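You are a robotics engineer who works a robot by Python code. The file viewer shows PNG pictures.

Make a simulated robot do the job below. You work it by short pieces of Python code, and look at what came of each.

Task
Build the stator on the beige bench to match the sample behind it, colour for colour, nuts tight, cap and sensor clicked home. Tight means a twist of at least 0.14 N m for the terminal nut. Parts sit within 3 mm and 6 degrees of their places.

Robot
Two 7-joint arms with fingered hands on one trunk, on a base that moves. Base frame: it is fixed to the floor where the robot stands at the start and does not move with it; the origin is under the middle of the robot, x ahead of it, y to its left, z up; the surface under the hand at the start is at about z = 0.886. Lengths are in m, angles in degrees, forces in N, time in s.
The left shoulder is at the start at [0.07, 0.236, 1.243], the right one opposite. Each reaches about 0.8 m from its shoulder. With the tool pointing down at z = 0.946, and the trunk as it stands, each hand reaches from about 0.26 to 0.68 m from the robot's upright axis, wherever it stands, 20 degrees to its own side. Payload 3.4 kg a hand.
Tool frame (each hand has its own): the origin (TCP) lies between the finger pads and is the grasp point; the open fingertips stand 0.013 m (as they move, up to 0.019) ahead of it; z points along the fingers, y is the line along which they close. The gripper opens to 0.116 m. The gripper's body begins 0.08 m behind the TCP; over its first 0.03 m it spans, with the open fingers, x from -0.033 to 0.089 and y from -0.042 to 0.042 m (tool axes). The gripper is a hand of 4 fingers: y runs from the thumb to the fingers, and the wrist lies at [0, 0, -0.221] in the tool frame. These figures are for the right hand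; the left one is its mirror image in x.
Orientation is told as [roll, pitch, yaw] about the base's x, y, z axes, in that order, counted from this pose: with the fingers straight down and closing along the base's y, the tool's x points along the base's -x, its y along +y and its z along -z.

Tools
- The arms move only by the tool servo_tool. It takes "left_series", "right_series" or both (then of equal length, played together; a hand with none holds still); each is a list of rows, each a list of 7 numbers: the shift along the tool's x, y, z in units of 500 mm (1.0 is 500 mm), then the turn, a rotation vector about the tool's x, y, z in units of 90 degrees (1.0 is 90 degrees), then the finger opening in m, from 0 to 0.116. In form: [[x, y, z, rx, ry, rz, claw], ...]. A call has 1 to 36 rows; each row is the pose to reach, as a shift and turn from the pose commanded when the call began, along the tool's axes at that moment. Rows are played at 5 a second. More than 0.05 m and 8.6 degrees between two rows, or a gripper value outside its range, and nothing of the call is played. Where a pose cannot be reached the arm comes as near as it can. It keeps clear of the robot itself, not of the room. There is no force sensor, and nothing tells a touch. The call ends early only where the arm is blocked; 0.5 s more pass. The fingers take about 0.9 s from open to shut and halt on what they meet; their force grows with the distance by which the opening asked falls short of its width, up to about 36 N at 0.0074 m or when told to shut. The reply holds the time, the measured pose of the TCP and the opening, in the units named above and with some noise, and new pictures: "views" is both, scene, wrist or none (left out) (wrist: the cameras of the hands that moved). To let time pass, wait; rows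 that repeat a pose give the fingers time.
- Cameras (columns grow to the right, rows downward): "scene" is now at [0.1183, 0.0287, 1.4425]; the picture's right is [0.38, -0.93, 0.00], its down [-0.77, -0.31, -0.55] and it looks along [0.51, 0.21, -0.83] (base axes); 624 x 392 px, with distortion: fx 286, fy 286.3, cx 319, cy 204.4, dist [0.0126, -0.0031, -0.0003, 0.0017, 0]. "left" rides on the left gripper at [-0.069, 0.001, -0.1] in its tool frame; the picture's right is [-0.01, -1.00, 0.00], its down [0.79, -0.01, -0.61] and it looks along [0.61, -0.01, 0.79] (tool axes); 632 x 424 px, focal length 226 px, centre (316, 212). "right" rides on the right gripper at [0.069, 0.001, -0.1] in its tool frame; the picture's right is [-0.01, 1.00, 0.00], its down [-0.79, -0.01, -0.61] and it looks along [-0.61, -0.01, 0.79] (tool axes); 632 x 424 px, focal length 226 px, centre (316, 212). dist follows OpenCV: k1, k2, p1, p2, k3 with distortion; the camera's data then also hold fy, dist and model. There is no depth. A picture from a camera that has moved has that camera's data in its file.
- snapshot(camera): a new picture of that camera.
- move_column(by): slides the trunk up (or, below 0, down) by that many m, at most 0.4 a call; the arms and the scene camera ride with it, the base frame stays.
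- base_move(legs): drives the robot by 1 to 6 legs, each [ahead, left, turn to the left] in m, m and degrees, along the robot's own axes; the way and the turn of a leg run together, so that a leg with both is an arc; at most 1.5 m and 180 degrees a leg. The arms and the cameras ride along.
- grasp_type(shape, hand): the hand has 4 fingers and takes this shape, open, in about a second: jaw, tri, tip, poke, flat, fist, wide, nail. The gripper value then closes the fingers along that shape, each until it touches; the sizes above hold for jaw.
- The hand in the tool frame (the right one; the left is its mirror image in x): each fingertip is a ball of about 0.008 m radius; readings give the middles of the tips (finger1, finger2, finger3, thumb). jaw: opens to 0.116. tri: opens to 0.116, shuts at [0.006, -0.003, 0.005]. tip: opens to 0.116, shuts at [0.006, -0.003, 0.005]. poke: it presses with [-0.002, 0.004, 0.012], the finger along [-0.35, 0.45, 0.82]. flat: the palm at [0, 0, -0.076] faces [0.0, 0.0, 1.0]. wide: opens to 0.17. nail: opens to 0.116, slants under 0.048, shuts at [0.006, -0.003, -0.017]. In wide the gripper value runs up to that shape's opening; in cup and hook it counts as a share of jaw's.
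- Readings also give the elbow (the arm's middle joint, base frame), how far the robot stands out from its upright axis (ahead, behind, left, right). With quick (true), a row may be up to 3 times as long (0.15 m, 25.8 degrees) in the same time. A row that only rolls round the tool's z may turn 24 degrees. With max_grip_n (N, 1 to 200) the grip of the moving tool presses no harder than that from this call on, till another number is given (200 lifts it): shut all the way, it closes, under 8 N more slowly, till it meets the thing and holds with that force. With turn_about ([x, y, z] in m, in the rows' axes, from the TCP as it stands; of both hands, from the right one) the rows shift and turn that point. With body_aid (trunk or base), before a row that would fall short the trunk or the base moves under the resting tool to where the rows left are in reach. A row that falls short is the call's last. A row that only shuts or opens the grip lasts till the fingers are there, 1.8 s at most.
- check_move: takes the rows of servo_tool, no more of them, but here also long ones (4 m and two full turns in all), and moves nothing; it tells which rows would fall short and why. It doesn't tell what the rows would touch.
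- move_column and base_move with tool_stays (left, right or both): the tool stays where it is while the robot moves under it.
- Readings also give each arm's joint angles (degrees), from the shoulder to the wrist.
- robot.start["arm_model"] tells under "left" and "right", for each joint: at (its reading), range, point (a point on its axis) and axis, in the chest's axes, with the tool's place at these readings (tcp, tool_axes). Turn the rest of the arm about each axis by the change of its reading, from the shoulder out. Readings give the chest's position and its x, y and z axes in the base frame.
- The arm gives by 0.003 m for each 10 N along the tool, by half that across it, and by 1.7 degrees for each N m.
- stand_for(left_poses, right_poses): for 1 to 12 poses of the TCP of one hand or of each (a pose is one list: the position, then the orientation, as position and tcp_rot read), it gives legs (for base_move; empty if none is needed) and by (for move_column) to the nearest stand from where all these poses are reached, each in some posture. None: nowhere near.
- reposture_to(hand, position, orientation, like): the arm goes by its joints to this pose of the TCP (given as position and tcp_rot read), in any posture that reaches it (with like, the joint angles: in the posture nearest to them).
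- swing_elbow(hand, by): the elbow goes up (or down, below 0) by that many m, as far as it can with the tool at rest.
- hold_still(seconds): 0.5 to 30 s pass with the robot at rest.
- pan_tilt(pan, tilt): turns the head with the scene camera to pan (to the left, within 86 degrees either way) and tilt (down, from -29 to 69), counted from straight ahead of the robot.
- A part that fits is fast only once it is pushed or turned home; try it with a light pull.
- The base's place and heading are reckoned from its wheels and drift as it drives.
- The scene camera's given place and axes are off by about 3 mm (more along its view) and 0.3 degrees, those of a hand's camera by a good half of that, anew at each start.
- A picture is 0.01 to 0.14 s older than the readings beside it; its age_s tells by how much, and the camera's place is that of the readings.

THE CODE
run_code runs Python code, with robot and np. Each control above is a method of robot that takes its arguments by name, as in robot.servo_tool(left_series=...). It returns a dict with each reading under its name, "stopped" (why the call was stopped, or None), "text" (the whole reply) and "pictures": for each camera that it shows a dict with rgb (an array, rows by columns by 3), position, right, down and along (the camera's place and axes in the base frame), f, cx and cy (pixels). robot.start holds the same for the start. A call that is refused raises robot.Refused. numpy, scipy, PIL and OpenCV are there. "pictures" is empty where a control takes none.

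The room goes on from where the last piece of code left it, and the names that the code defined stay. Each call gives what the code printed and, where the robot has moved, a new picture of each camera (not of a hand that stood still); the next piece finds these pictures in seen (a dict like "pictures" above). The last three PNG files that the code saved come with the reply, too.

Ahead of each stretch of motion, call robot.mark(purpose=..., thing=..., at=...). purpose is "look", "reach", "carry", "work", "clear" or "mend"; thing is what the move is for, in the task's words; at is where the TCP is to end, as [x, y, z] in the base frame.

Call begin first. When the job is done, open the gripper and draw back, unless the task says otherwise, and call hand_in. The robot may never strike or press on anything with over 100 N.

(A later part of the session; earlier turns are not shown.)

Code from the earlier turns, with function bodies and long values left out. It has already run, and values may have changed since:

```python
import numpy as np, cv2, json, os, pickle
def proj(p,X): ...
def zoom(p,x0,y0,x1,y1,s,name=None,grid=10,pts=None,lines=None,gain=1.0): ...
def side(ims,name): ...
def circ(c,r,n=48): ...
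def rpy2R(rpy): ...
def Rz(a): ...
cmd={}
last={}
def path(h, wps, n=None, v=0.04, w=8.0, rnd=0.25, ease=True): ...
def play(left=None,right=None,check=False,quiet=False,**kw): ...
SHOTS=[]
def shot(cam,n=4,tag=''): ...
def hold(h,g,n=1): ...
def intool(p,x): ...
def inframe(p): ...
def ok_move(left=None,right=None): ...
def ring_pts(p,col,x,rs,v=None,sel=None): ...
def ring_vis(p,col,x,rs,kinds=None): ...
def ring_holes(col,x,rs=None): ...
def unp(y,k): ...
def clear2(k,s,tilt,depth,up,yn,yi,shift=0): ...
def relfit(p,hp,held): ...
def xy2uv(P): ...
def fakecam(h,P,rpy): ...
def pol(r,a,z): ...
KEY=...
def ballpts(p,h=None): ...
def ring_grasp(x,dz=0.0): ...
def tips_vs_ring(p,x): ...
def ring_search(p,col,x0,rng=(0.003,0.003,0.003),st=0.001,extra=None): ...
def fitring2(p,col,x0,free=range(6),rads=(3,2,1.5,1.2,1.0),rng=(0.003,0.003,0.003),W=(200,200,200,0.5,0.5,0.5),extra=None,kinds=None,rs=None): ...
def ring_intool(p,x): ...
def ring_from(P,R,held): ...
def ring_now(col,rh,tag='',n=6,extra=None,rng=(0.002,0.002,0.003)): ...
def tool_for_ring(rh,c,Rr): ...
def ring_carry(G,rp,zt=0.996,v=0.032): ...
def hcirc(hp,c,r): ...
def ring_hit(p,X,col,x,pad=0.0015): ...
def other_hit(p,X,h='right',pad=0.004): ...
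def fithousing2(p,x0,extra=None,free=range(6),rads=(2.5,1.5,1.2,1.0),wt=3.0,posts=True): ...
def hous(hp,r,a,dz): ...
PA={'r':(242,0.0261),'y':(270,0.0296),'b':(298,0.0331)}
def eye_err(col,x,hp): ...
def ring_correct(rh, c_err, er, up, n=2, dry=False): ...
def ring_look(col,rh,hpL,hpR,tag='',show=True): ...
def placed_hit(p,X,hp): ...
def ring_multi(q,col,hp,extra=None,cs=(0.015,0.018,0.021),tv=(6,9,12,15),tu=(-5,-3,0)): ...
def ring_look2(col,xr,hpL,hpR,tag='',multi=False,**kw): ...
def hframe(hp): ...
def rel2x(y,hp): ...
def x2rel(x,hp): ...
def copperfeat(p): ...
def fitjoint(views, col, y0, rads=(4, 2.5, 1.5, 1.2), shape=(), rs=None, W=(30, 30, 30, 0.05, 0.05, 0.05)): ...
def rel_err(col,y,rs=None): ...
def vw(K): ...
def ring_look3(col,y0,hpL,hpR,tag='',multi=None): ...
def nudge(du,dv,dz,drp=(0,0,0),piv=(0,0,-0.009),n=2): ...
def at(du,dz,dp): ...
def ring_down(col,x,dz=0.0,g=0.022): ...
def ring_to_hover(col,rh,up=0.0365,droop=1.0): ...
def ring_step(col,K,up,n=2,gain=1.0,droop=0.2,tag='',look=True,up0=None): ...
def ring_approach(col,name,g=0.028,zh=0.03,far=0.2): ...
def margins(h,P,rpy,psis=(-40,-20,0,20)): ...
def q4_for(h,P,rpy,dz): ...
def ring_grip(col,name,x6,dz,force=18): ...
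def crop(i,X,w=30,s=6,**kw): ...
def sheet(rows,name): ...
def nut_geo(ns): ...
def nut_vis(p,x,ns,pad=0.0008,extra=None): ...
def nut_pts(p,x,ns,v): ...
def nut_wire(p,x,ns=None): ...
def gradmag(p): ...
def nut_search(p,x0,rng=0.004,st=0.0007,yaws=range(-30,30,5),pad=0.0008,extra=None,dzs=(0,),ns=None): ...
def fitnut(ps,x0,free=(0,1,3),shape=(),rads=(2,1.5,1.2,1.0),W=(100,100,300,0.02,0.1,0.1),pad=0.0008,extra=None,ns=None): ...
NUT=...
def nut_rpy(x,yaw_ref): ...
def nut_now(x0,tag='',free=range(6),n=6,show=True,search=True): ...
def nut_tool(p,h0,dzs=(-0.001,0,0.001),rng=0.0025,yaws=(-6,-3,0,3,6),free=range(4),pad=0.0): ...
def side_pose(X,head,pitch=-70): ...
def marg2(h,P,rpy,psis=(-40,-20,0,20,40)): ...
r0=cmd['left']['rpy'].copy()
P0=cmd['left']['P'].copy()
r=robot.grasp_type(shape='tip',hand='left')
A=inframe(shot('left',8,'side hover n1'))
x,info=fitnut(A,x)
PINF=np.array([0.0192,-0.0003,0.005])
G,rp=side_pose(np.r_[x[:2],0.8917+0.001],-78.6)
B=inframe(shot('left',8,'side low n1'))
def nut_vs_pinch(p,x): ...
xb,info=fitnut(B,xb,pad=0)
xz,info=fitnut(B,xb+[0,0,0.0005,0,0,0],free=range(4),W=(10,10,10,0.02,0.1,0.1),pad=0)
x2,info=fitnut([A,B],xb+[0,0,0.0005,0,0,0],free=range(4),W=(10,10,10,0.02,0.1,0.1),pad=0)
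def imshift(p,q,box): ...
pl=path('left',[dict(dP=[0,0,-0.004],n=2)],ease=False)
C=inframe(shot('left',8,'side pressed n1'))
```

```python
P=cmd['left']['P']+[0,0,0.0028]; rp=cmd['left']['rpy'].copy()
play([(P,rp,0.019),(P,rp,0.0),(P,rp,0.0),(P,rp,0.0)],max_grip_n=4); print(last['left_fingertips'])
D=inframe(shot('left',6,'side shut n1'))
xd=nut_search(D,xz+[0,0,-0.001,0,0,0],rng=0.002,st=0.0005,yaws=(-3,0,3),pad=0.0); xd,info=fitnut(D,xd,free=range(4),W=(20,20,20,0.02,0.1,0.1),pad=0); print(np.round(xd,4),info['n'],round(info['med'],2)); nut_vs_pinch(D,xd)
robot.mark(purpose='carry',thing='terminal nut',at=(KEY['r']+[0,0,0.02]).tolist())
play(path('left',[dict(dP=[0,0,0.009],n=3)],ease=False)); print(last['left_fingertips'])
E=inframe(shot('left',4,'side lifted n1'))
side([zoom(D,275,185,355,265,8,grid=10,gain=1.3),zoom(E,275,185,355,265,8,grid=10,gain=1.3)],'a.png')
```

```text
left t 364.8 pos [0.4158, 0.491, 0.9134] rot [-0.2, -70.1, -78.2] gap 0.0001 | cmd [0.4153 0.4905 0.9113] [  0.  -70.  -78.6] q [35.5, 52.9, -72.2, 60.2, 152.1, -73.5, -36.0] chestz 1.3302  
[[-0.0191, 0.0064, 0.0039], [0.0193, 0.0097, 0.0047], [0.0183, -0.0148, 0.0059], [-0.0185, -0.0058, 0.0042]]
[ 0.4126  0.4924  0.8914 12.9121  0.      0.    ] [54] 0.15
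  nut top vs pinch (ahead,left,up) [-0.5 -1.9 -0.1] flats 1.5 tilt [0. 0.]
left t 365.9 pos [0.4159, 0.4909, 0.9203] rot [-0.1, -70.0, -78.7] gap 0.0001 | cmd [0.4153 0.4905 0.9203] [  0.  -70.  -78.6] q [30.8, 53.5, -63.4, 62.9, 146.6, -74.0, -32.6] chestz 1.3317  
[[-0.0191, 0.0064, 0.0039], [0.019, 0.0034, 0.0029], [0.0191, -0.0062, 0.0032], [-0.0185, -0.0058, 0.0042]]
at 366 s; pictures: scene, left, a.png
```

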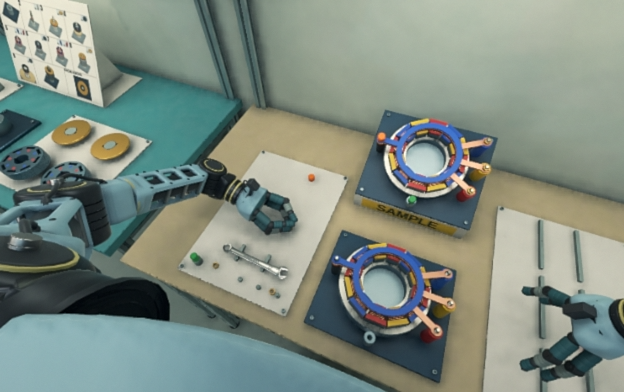

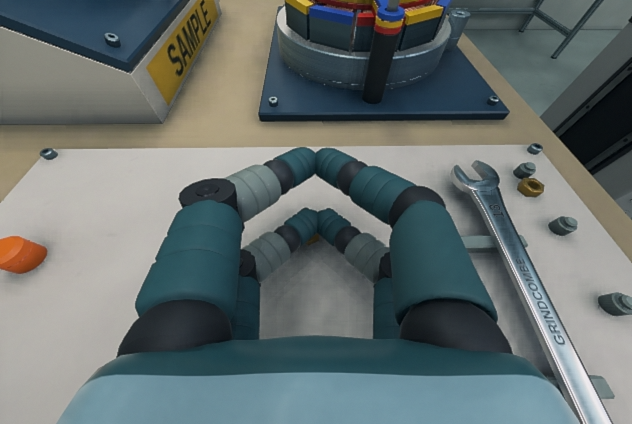

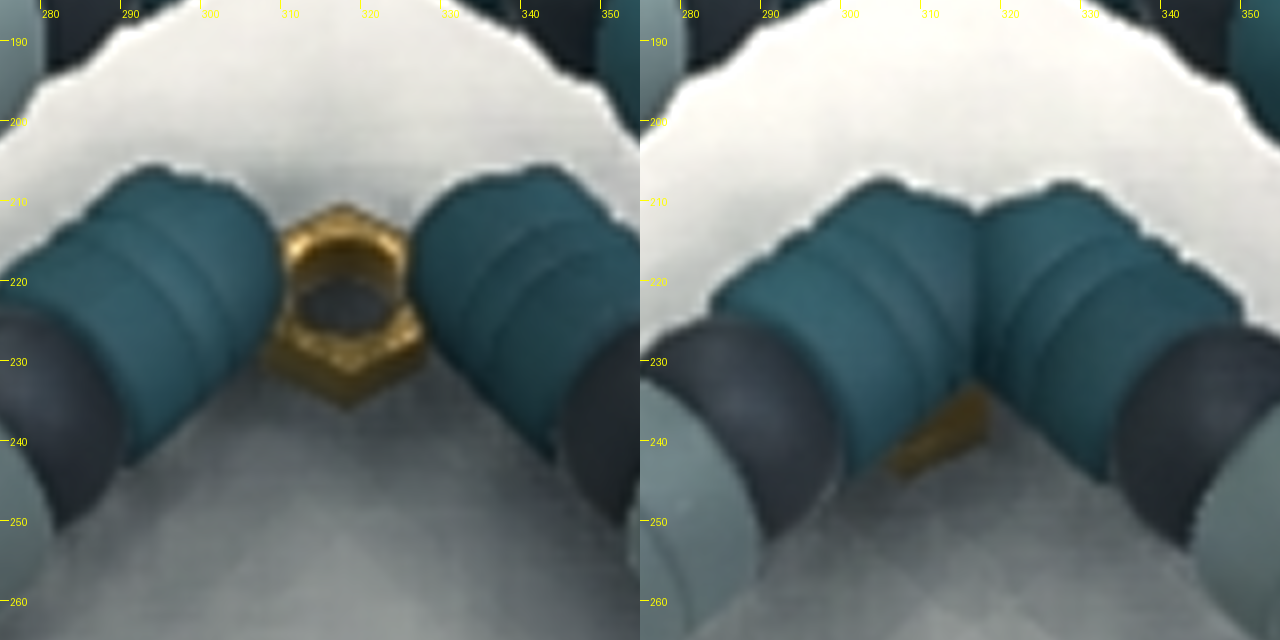

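```python
robot.mark(purpose='mend',thing='terminal nut',at=(cmd['left']['P']-[0,0,0.007]).tolist())
play(hold('left',0.023,1),max_grip_n=200); print(last['left_fingertips'])
A=inframe(shot('left',8,'side open n1'))
x=nut_search(A,xd,rng=0.009,st=0.0007,pad=0.0); x,info=fitnut(A,x,pad=0); print(np.round(x,4),info['n'],round(info['med'],2)); nut_vs_pinch(A,x)
zoom(A,265,185,365,275,8,'a.png',grid=10,lines=nut_wire(A,x),gain=1.3)
# tray thickness from earlier side views
q=inframe(SHOTS[[i for i,s in enumerate(SHOTS) if s['tag']=='observer empty'][0]]); 
a=zoom(q,380,20,420,60,12,grid=10); 
q2=inframe([s for s in SHOTS if s['tag']=='red hover'][0]); b=zoom(q2,345,250,385,290,12,grid=10); side([a,b],'b.png')
```

```text
left t 367.0 pos [0.4155, 0.4906, 0.9204] rot [0.0, -70.0, -78.7] gap 0.0239 | cmd [0.4153 0.4905 0.9203] [  0.  -70.  -78.6] q [30.8, 53.5, -63.4, 62.9, 146.5, -74.1, -32.6] chestz 1.3317  
[[-0.0191, 0.0187, 0.004], [0.0191, 0.0191, 0.0044], [0.0187, -0.0204, 0.0033], [-0.0183, -0.0192, 0.004]]
[0.4183 0.4955 0.8914 8.6504 0.     0.    ] [80] 0.19
  nut top vs pinch (ahead,left,up) [-2.5  4.2 -9.1] flats -2.7 tilt [0. 0.]
at 367 s; pictures: scene, left, a.png, b.png
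```

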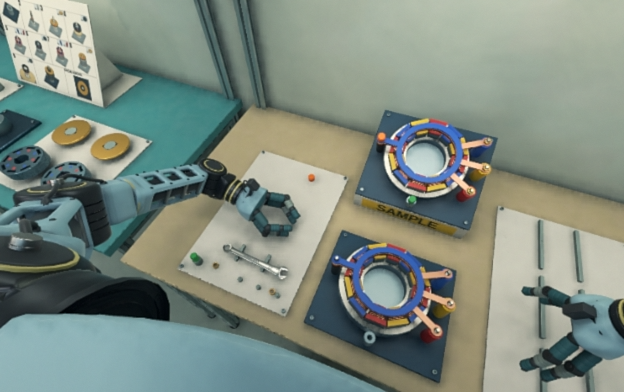

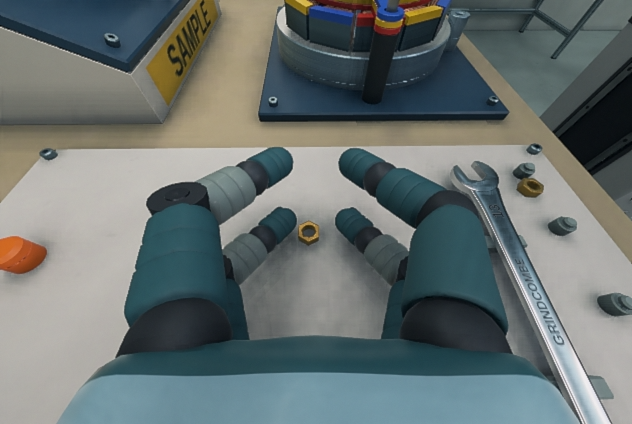

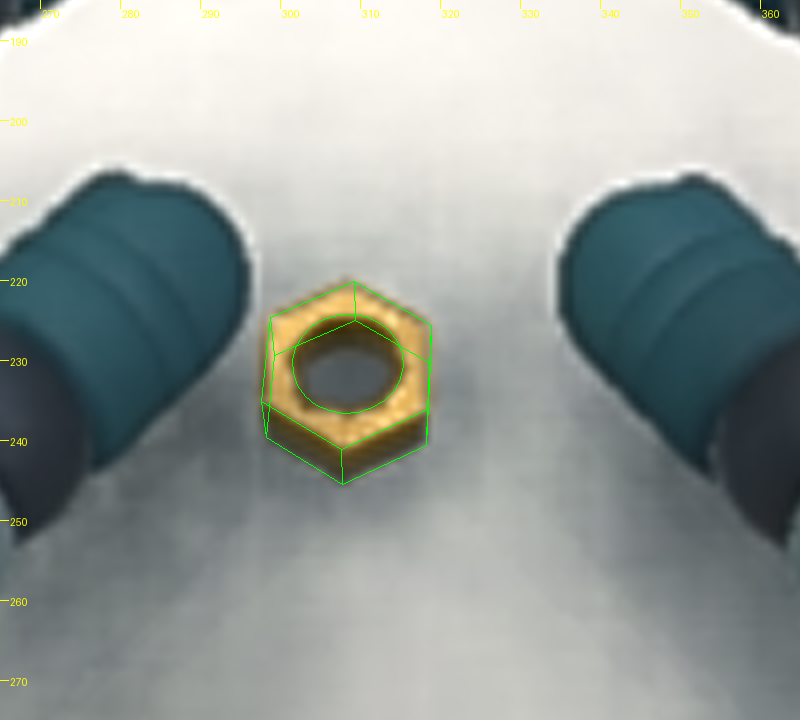

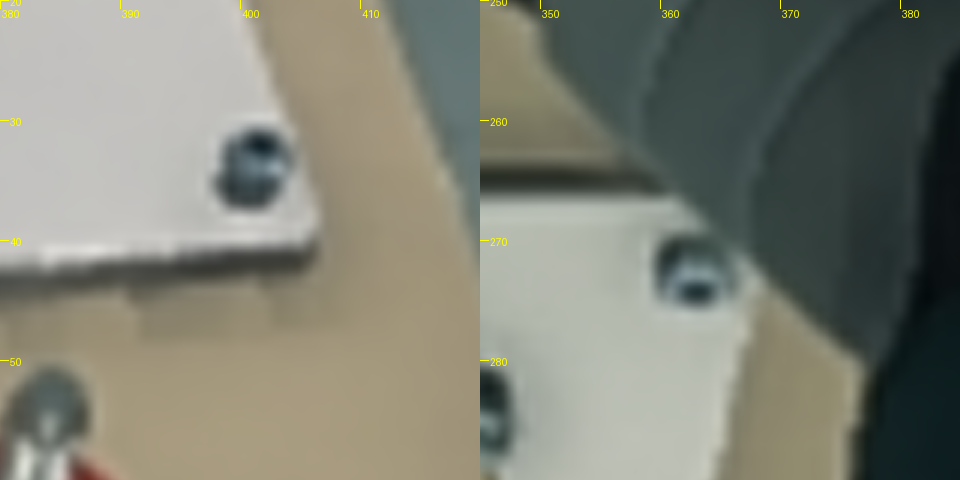

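```python
hd=x[3]-90+1.0; G,rp=side_pose(np.r_[x[:2],0.8914+0.0016],hd); print(G,rp)
pl=path('left',[dict(P=G+[0,0,0.005],rpy=rp,n=1),dict(P=G,g=0.018,n=2)],ease=False); ok_move(pl); play(pl,quiet=True)
B=inframe(shot('left',6,'side low n1 b')); xb=nut_search(B,x,rng=0.002,st=0.0005,yaws=(-3,0,3),pad=0.0); xb,info=fitnut(B,xb,pad=0); d=nut_vs_pinch(B,xb)
if abs(d[0])<0.0015 and abs(d[1])<0.0015:
    play(hold('left',0.011,1)); print(last['left_fingertips'])
D=inframe(shot('left',6,'side light n1'))
side([zoom(B,275,185,355,265,8,grid=10,gain=1.3),zoom(D,275,185,355,265,8,grid=10,gain=1.3)],'a.png')
```

```text
[0.4189 0.4937 0.9128] [  0.     -70.     -80.3496]
  nut top vs pinch (ahead,left,up) [-0.3  0.2 -1.6] flats -0.1 tilt [0. 0.]
left t 369.6 pos [0.4185, 0.4943, 0.9139] rot [-0.2, -69.9, -80.0] gap 0.0113 | cmd [0.4189 0.4937 0.9128] [  0.  -70.  -80.3] q [32.5, 50.3, -63.9, 57.3, 145.0, -77.6, -33.8] chestz 1.3316  
[[-0.0182, 0.0133, 0.0039], [0.0196, 0.0149, 0.0044], [0.0185, -0.0153, 0.0057], [-0.0182, -0.013, 0.0045]]
at 370 s; pictures: scene, left, a.png
```

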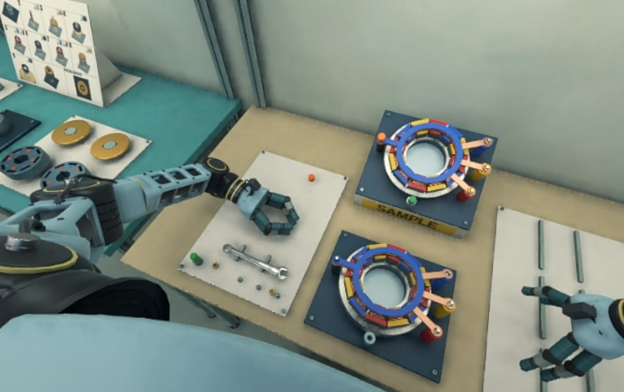

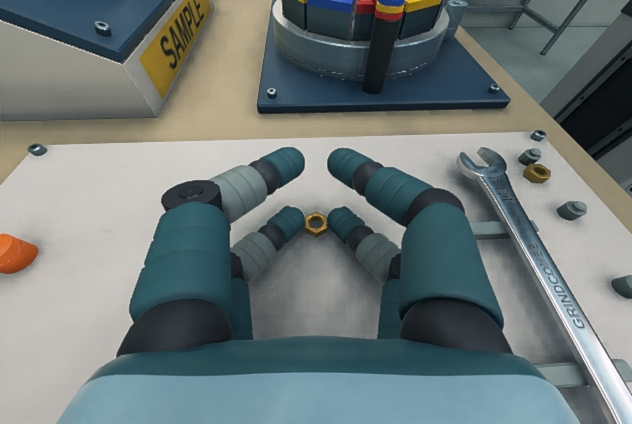

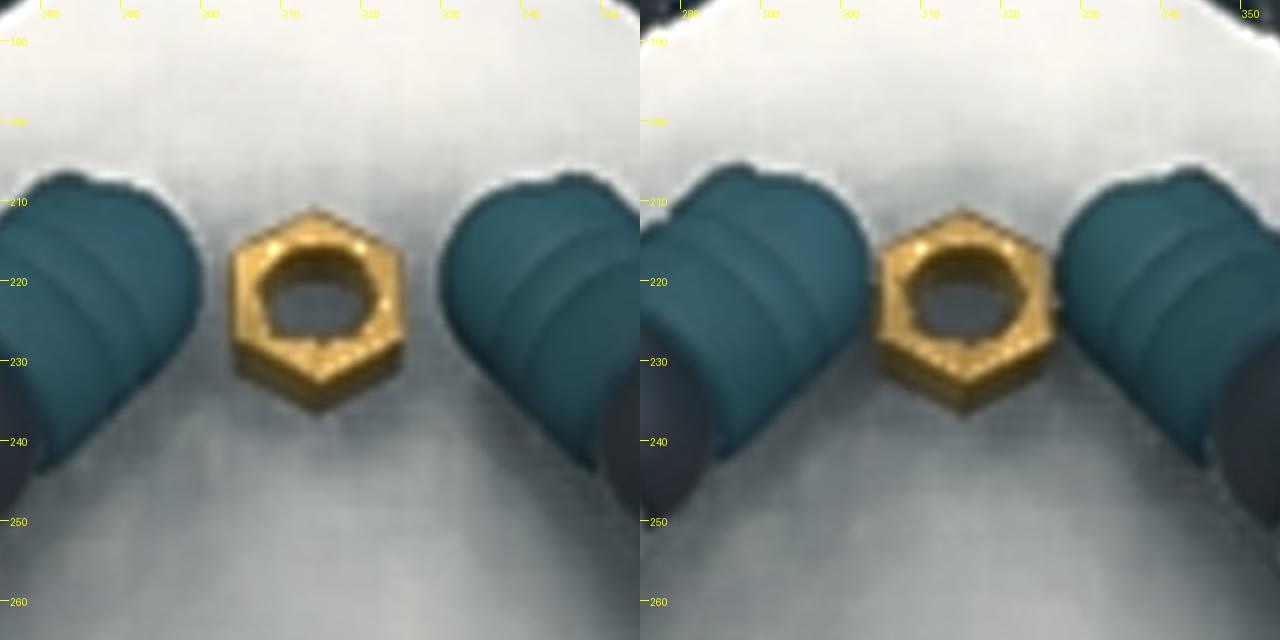

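```python
play(path('left',[dict(dP=[0,0,0.0011],n=2)],ease=False)); print(last['left_fingertips'])
D2=inframe(shot('left',6,'side light n1 b'))
print('wrench',imshift(D,D2,(450,145,560,200)),'screw',imshift(D,D2,(255,80,295,120)),'nut',imshift(D,D2,(307,208,324,240)))
side([zoom(D,275,185,355,265,8,grid=10,gain=1.3),zoom(D2,275,185,355,265,8,grid=10,gain=1.3)],'a.png')
```

```text
left t 370.4 pos [0.4188, 0.4935, 0.9143] rot [-0.1, -69.9, -80.1] gap 0.0114 | cmd [0.4189 0.4937 0.9139] [  0.  -70.  -80.3] q [32.5, 50.2, -63.9, 57.3, 145.0, -77.6, -33.7] chestz 1.3317  
[[-0.0182, 0.0133, 0.0039], [0.0188, 0.0133, 0.0046], [0.0188, -0.0138, 0.0053], [-0.0182, -0.013, 0.0045]]
wrench (array([0.01, 1.29], dtype=float32), 0.986) screw (array([-0.09,  1.05], dtype=float32), 0.99) nut (array([-0.87,  1.37], dtype=float32), 0.956)
at 371 s; pictures: scene, a.png
```

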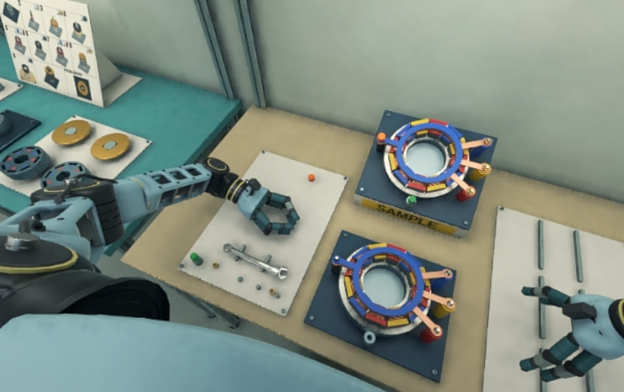

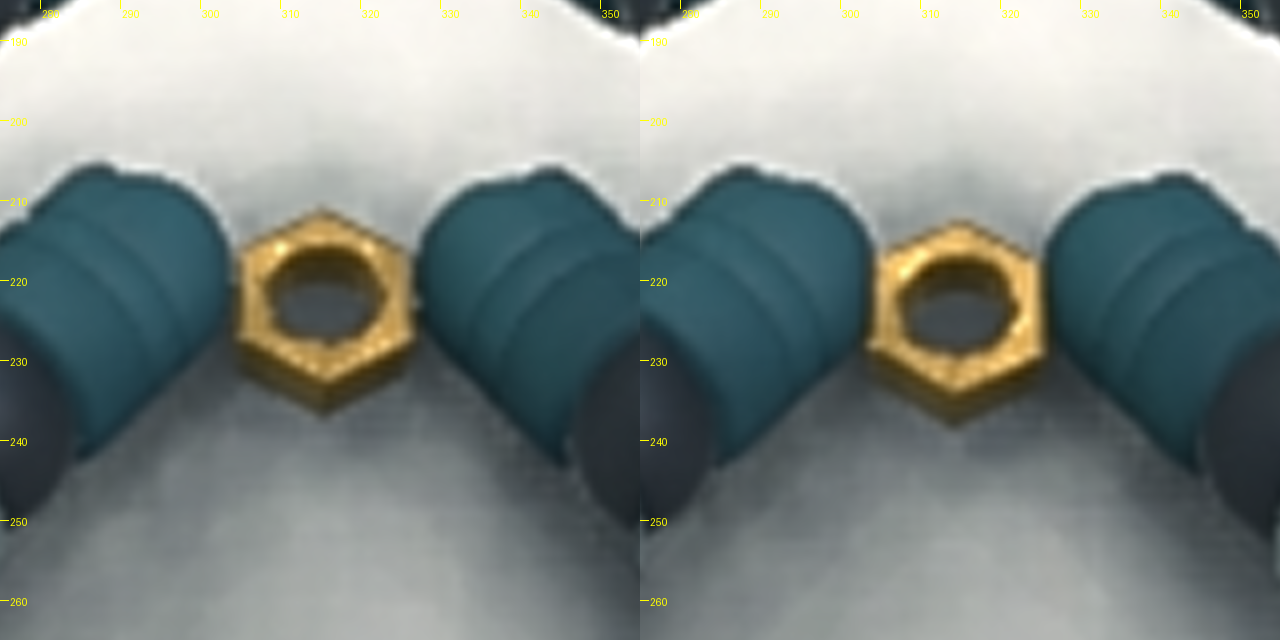

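```python
robot.mark(purpose='carry',thing='terminal nut',at=(KEY['r']+[0,0,0.02]).tolist())
play(path('left',[dict(dP=[0,0,0.005],n=3)],ease=False)); print(last['left_fingertips'])
E=inframe(shot('left',4,'side light lifted n1'))
print('wrench',imshift(D2,E,(450,145,560,200)))
side([zoom(D2,275,185,355,265,8,grid=10,gain=1.3),zoom(E,275,185,355,265,8,grid=10,gain=1.3)],'a.png')
```

```text
left t 371.6 pos [0.4188, 0.4932, 0.919] rot [-0.1, -70.0, -80.3] gap 0.0115 | cmd [0.4189 0.4937 0.9189] [  0.  -70.  -80.3] q [32.5, 51.1, -63.6, 58.8, 145.0, -77.2, -33.0] chestz 1.3317  
[[-0.0182, 0.0133, 0.0039], [0.0188, 0.0133, 0.0046], [0.019, -0.0145, 0.0041], [-0.0182, -0.013, 0.0045]]
wrench (array([-4.07,  4.37], dtype=float32), 0.962)
at 372 s; pictures: scene, left, a.png
```

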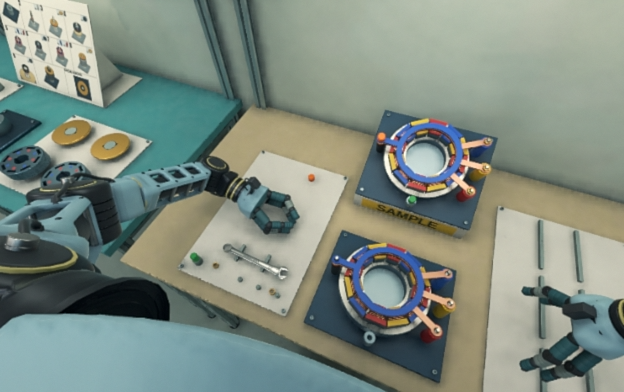

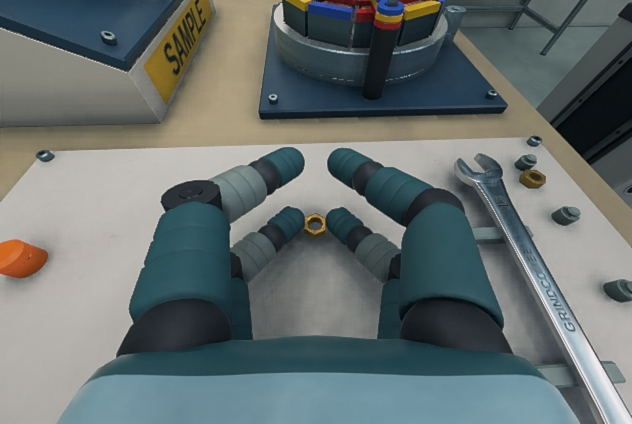

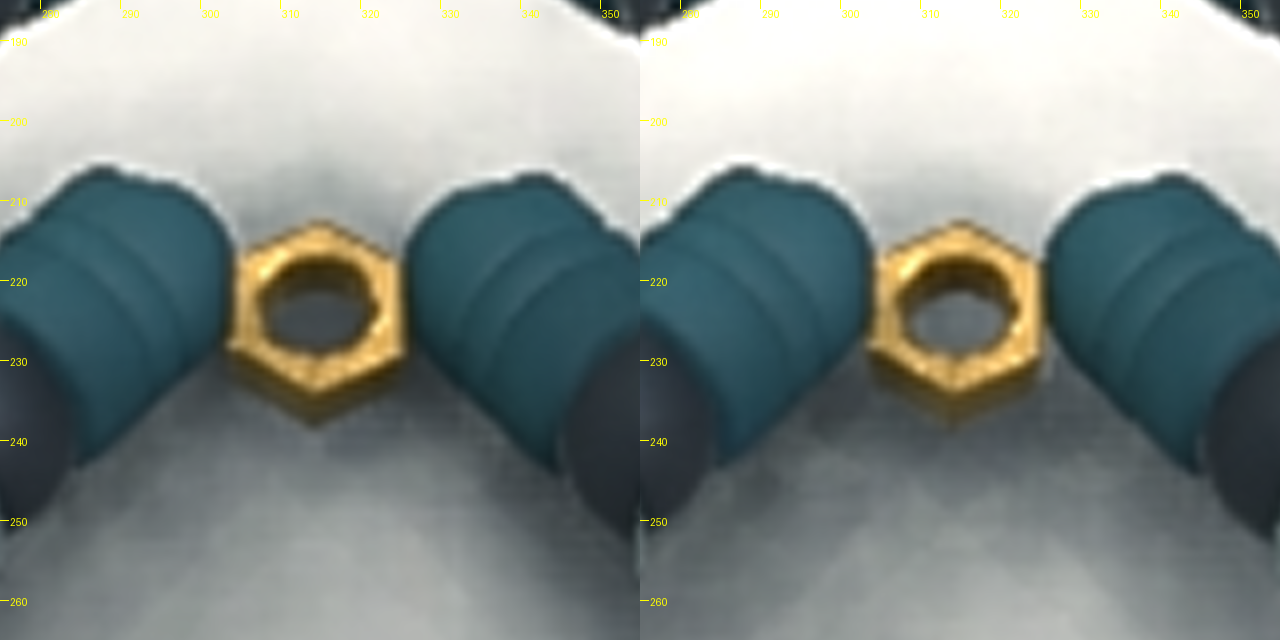

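```python
x0=np.r_[xb[:2],0.8914+0.005,xb[3],0,0]
xe=nut_search(E,x0,rng=0.002,st=0.0005,yaws=(-6,-3,0,3,6),pad=-0.0005); xe,info=fitnut(E,xe,free=range(6),W=(50,50,300,0.02,0.1,0.1),pad=-0.0005); print(np.round(xe,4),info['n'],round(info['med'],2)); nut_vs_pinch(E,xe); hN=intool(E,xe)
STUD={c:hous(np.r_[0.4160,0.2290,0.9204,13.1,0,0],0.1235,PA[c][0],PA[c][1]+0.0155) for c in 'ryb'}; print(STUD)
robot.mark(purpose='carry',thing='terminal nut',at=side_pose(STUD['b'],-80)[0].tolist())
pl=path('left',[dict(dP=[0,0,0.03],v=0.012),dict(dP=[0.012,-0.04,0.05],v=0.02)]); ok_move(pl); play(pl); print(last['left_fingertips'])
E2=inframe(shot('left',4,'nut up'))
print('nut',imshift(E,E2,(307,208,324,240)))
side([zoom(E,275,185,355,265,8,grid=10,gain=1.3),zoom(E2,275,185,355,265,8,grid=10,gain=1.3)],'a.png')
for hd in (-80,-90,-100):
    G,rp=side_pose(STUD['b']+[0,0,0.02],hd); print(hd,play(path('left',[dict(P=G,rpy=rp,v=0.03)]),check=True).split('\n')[0],marg2('left',G,rp,(-20,0,20)))
```

```text
[ 0.4186  0.4961  0.8954  7.7415  2.1588 -1.6542] [62] 0.21
  nut top vs pinch (ahead,left,up) [-0.5  0.4 -3.7] flats -1.9 tilt [ 2.2 -1.7]
{'r': array([0.3842, 0.1097, 0.962 ]), 'y': array([0.444 , 0.1087, 0.9655]), 'b': array([0.4972, 0.1359, 0.969 ])}
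left t 373.6 pos [0.4304, 0.4547, 0.9992] rot [-0.2, -70.0, -80.0] gap 0.0115 | cmd [0.4309 0.4537 0.9989] [  0.  -70.  -80.3] q [33.3, 61.2, -60.5, 83.1, 144.3, -67.4, -19.0] chestz 1.3317  
[[-0.0195, 0.0133, 0.0054], [0.0188, 0.0133, 0.0046], [0.019, -0.0145, 0.0041], [-0.0182, -0.013, 0.0045]]
nut (array([ 2.33, -2.69], dtype=float32), 0.498)
-80 every row is in reach [(-20, [50, 25, -84, 87, 125, -29, 11], 39, 1.17), (0, [66, 23, -104, 87, 163, -21, -14], 1, 1.22), (20, [80, 18, -123, 87, -149, -23, -49], 15, 1.27)]
-90 every row is in reach [(-20, [52, 20, -82, 77, 132, -43, 2], 32, 1.17), (0, [66, 19, -102, 77, 159, -37, -13], 5, 1.22), (20, [79, 14, -121, 77, -168, -36, -33], -4, 1.26)]
-100 every row is in reach [(-20, [55, 13, -82, 64, 134, -58, -5], 30, 1.18), (0, [66, 13, -101, 64, 158, -52, -15], 6, 1.21), (20, [77, 9, -120, 64, -177, -51, -28], -13, 1.25)]
at 374 s; pictures: scene, left, a.png
```

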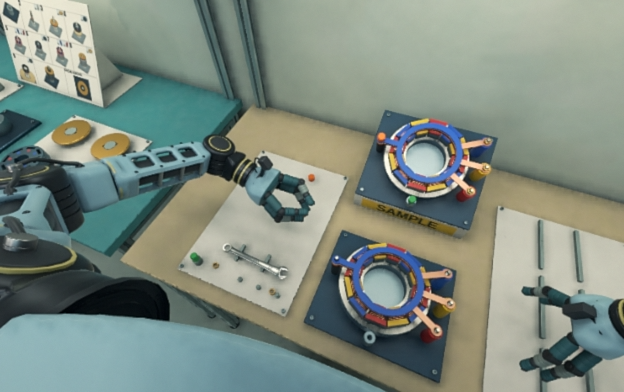

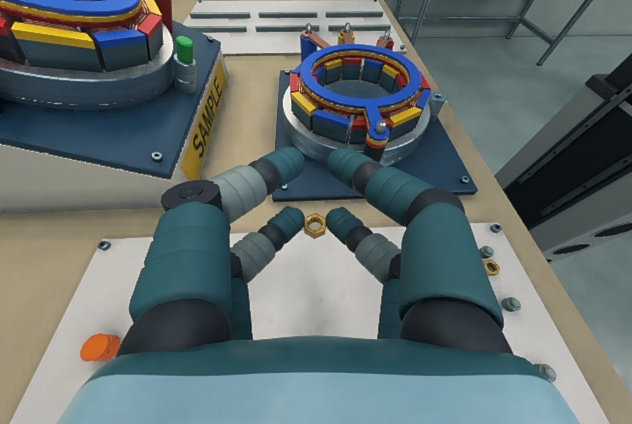

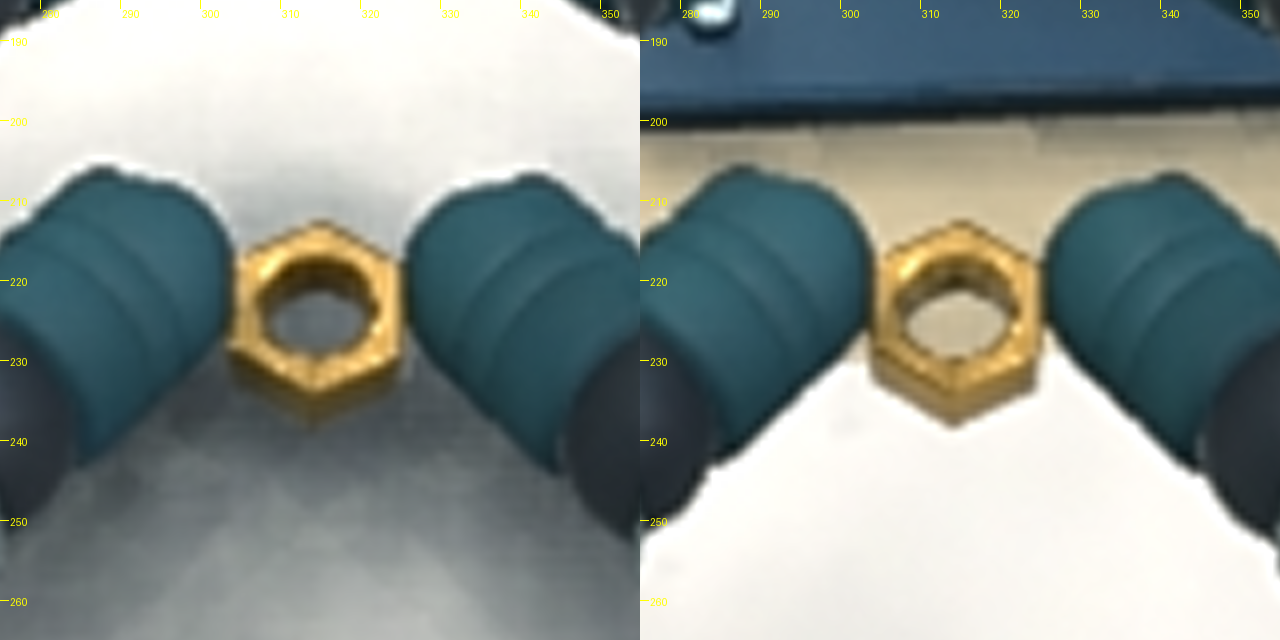

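```python
def nut_pose(hN,X,hd,pitch=-70):
    rp=np.array([0,pitch,hd],float); return np.asarray(X)-rpy2R(rp)@hN[0],rp
hN=(rpy2R([0,-70,0]).T@(np.array([-0.0008,0.0004,-0.003]))+PINF,hN[1])
G,rp=nut_pose(hN,STUD['b']+[0,0,0.0145],-88); P0=cmd['left']['P'].copy(); r0=cmd['left']['rpy'].copy()
pl=path('left',[dict(P=P0+(G-P0)*0.12+[0,0,0.012],rpy=r0+(rp-r0)*0.1,v=0.022),dict(P=G+[-0.004,0.02,0.007],rpy=rp,v=0.03),dict(P=G,v=0.014)]); print(len(pl)); ok_move(pl); play(pl)
A=inframe(shot('left',8,'nut over blue')); RO=inframe(shot('right',8,'right: nut over blue'))
def post_wire(p,tip,hp=None):
    b=tip-[0,0,0.0155]; return [proj(p,circ(b,0.0125)),proj(p,circ(b+[0,0,0.004],0.0095)),proj(p,circ(tip-[0,0,0.0015],0.004))]
side([zoom(A,275,190,355,280,8,grid=10,gain=1.2,lines=post_wire(A,STUD['b'])),zoom(A,275,190,355,280,8,grid=10,gain=1.2)],'a.png')
zoom(RO,235,250,305,315,12,'b.png',grid=10,gain=1.2)
```

```text
14
left t 377.9 pos [0.4991, 0.1327, 1.0072] rot [-0.8, -69.8, -87.5] gap 0.0115 | cmd [0.4972 0.1333 1.0063] [  0. -70. -88.] q [47.5, 19.4, -76.6, 78.0, 123.1, -43.6, 6.2] chestz 1.3307
at 378 s; pictures: scene, left, a.png, b.png
```

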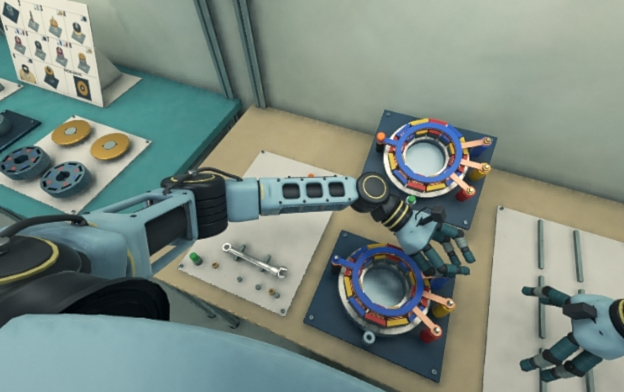

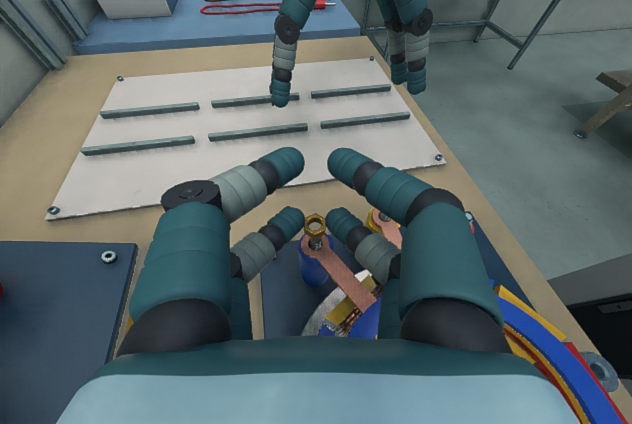

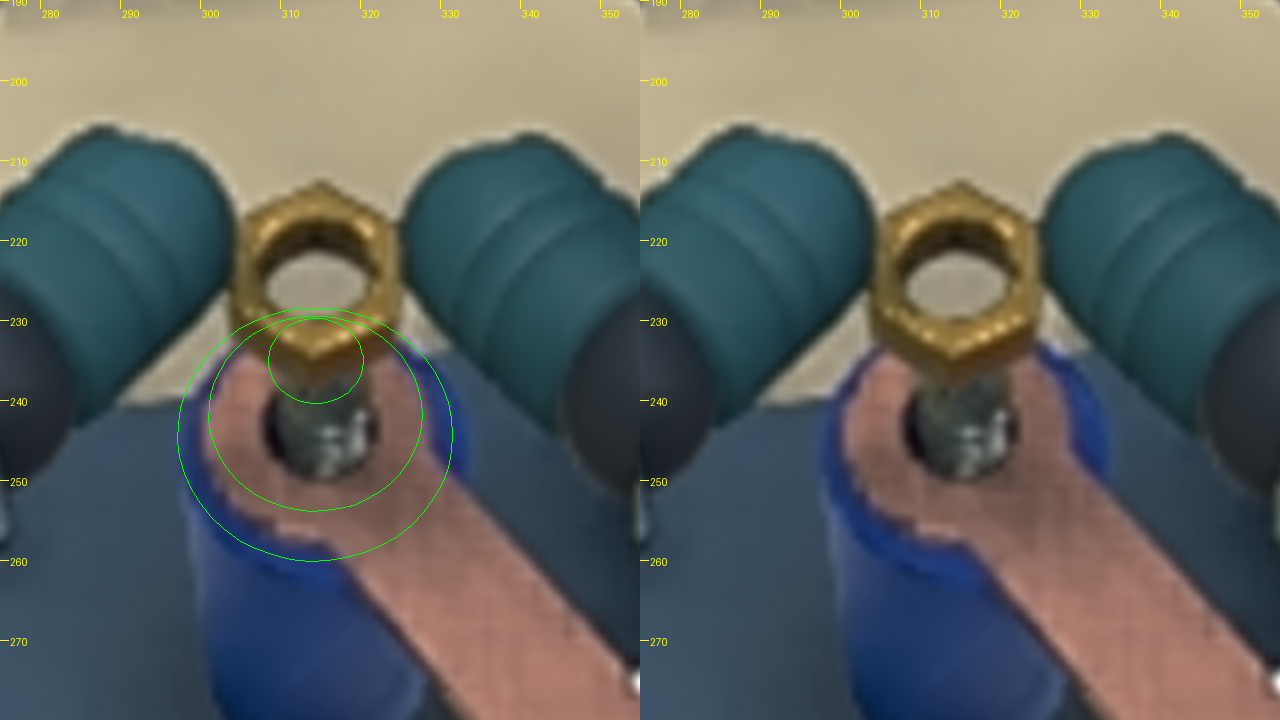

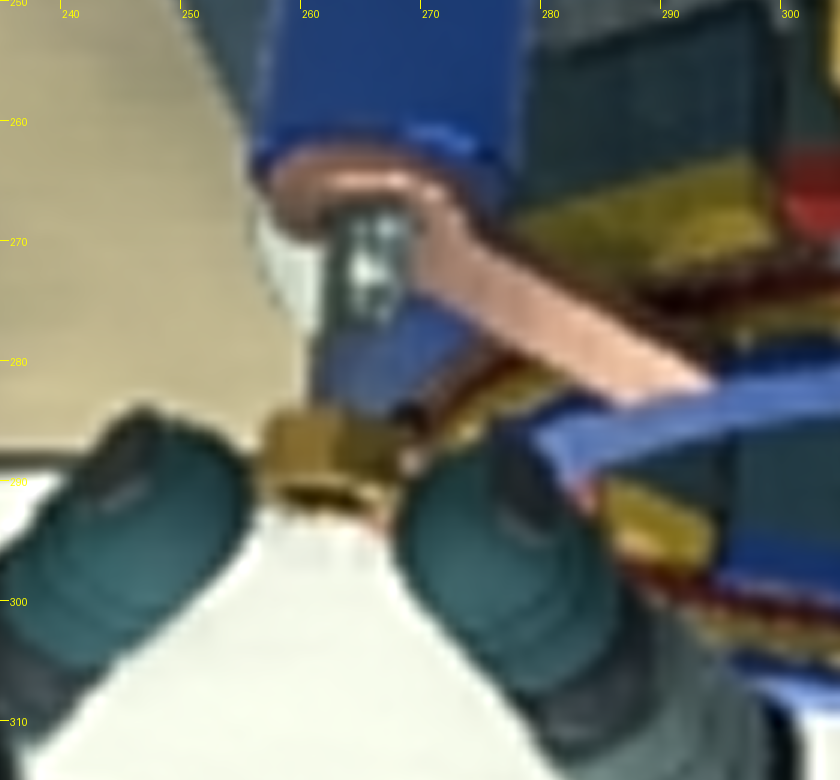

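```python
def lmove(du,dv,dz,n=2,g=None,first=None):
    d=Rz(13.1)@np.array([du,dv,dz]); w=[]
    if first: w.append(dict(dP=d*[1,1,first],n=1)); d=d*[0,0,1-first]
    q=dict(dP=d,n=n)
    if g is not None: q['g']=g
    pl=path('left',w+[q],ease=False); ok_move(pl); return play(pl)
def two_views(tag,c,gainL=1.2,cl=(315,235),n=8):
    A=inframe(shot('left',n,tag)); RO=inframe(shot('right',n,'right: '+tag)); uv=proj(RO,STUD[c])[0]
    side([zoom(A,cl[0]-32,cl[1]-35,cl[0]+32,cl[1]+35,10,grid=10,gain=gainL),zoom(RO,uv[0]-25,uv[1]-25,uv[0]+25,uv[1]+25,14,grid=10,gain=1.2)],'a.png'); return A,RO
lmove(-0.0009,0.0007,-0.008,n=2,first=0.4)
A2,RO2=two_views('nut near blue','b')
```

```text
left t 379.0 pos [0.4961, 0.1333, 0.999] rot [-0.8, -69.9, -87.4] gap 0.0115 | cmd [0.4961 0.1337 0.9983] [  0. -70. -88.] q [46.5, 19.2, -76.4, 77.3, 123.1, -43.8, 5.0] chestz 1.3307
at 379 s; pictures: scene, left, a.png
```

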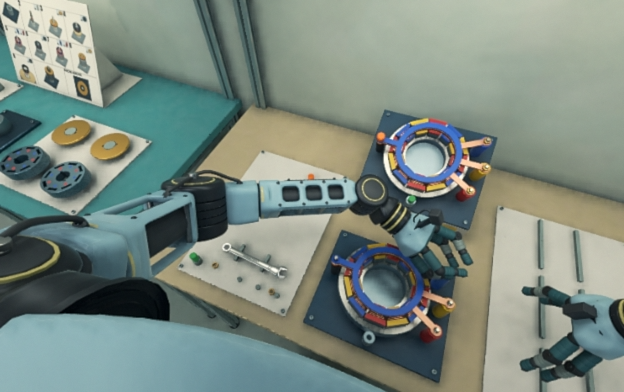

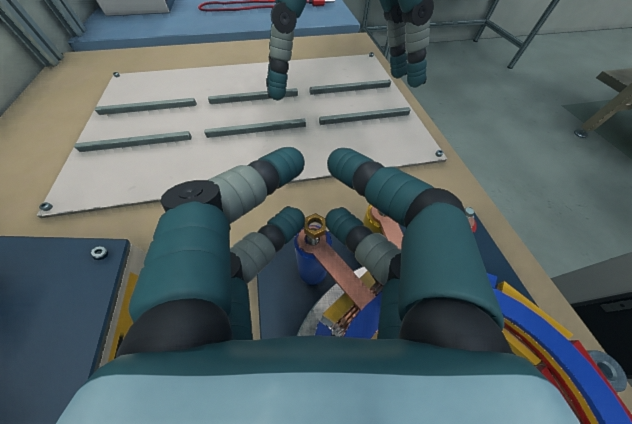

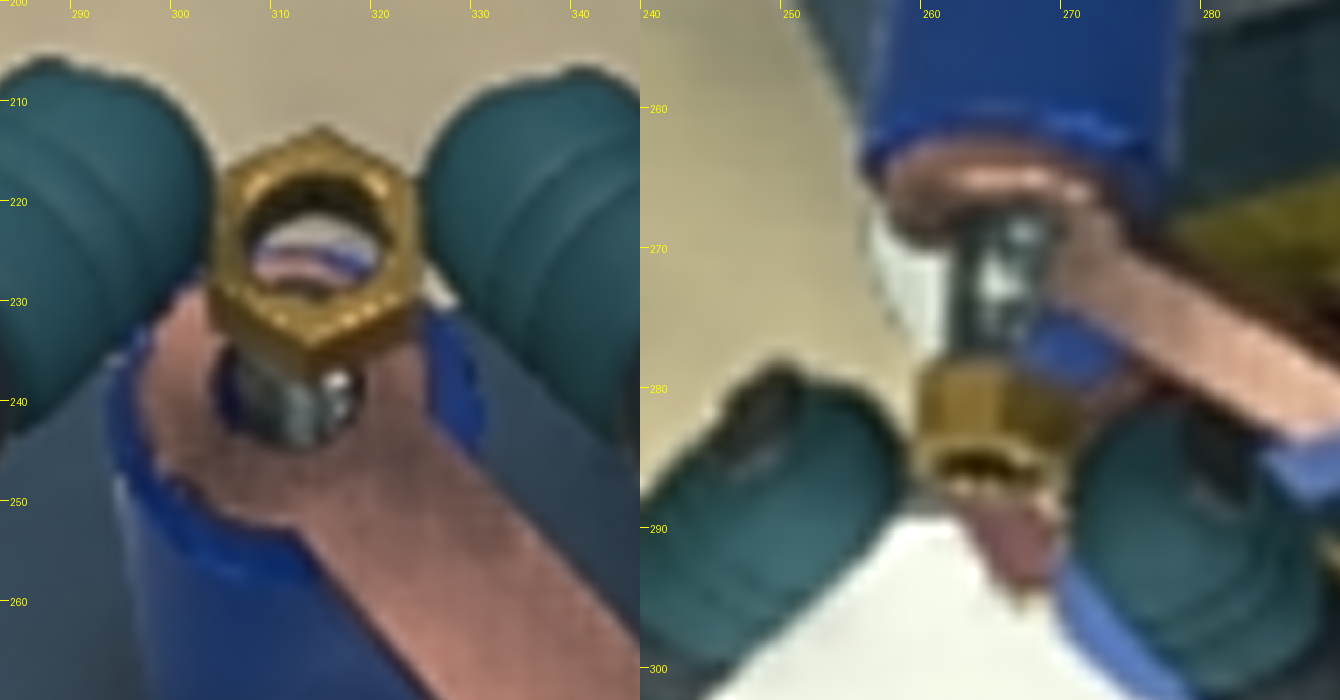

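```python
import inspect
A,RO=two_views('nut over blue again','b')
from PIL import Image
Image.fromarray(np.clip(A['rgb'],0,255).astype(np.uint8)).resize((1264,848)).save('b.png')
Image.fromarray(np.clip(RO['rgb'],0,255).astype(np.uint8)).resize((1264,848)).save('c.png')
print(hN)
print(last.keys())
```

```text
(array([0.0223, 0.0001, 0.0053]), array([[-0.0385,  0.3062, -0.9512],
       [ 0.999 ,  0.0322, -0.0301],
       [ 0.0214, -0.9514, -0.3072]]))
dict_keys(['stopped', 'text', 'clock', 'left_position', 'left_tcp_rot', 'left_finger_gap', 'left_shape', 'left_fingertips', 'left_joint angles', 'left_elbow', 'right_position', 'right_tcp_rot', 'right_finger_gap', 'right_shape', 'right_fingertips', 'right_joint angles', 'right_elbow', "left joints allow a turn about the tool's z of", "right joints allow a turn about the tool's z of", 'trunk travel left (down, up)', 'robot x, y, heading', 'stands out', 'chest position', 'chest axes', 'head pan, tilt', 'pictures', 'left hand out of reach, approached as far as the arm can'])
at 379 s; pictures: a.png, b.png, c.png
```

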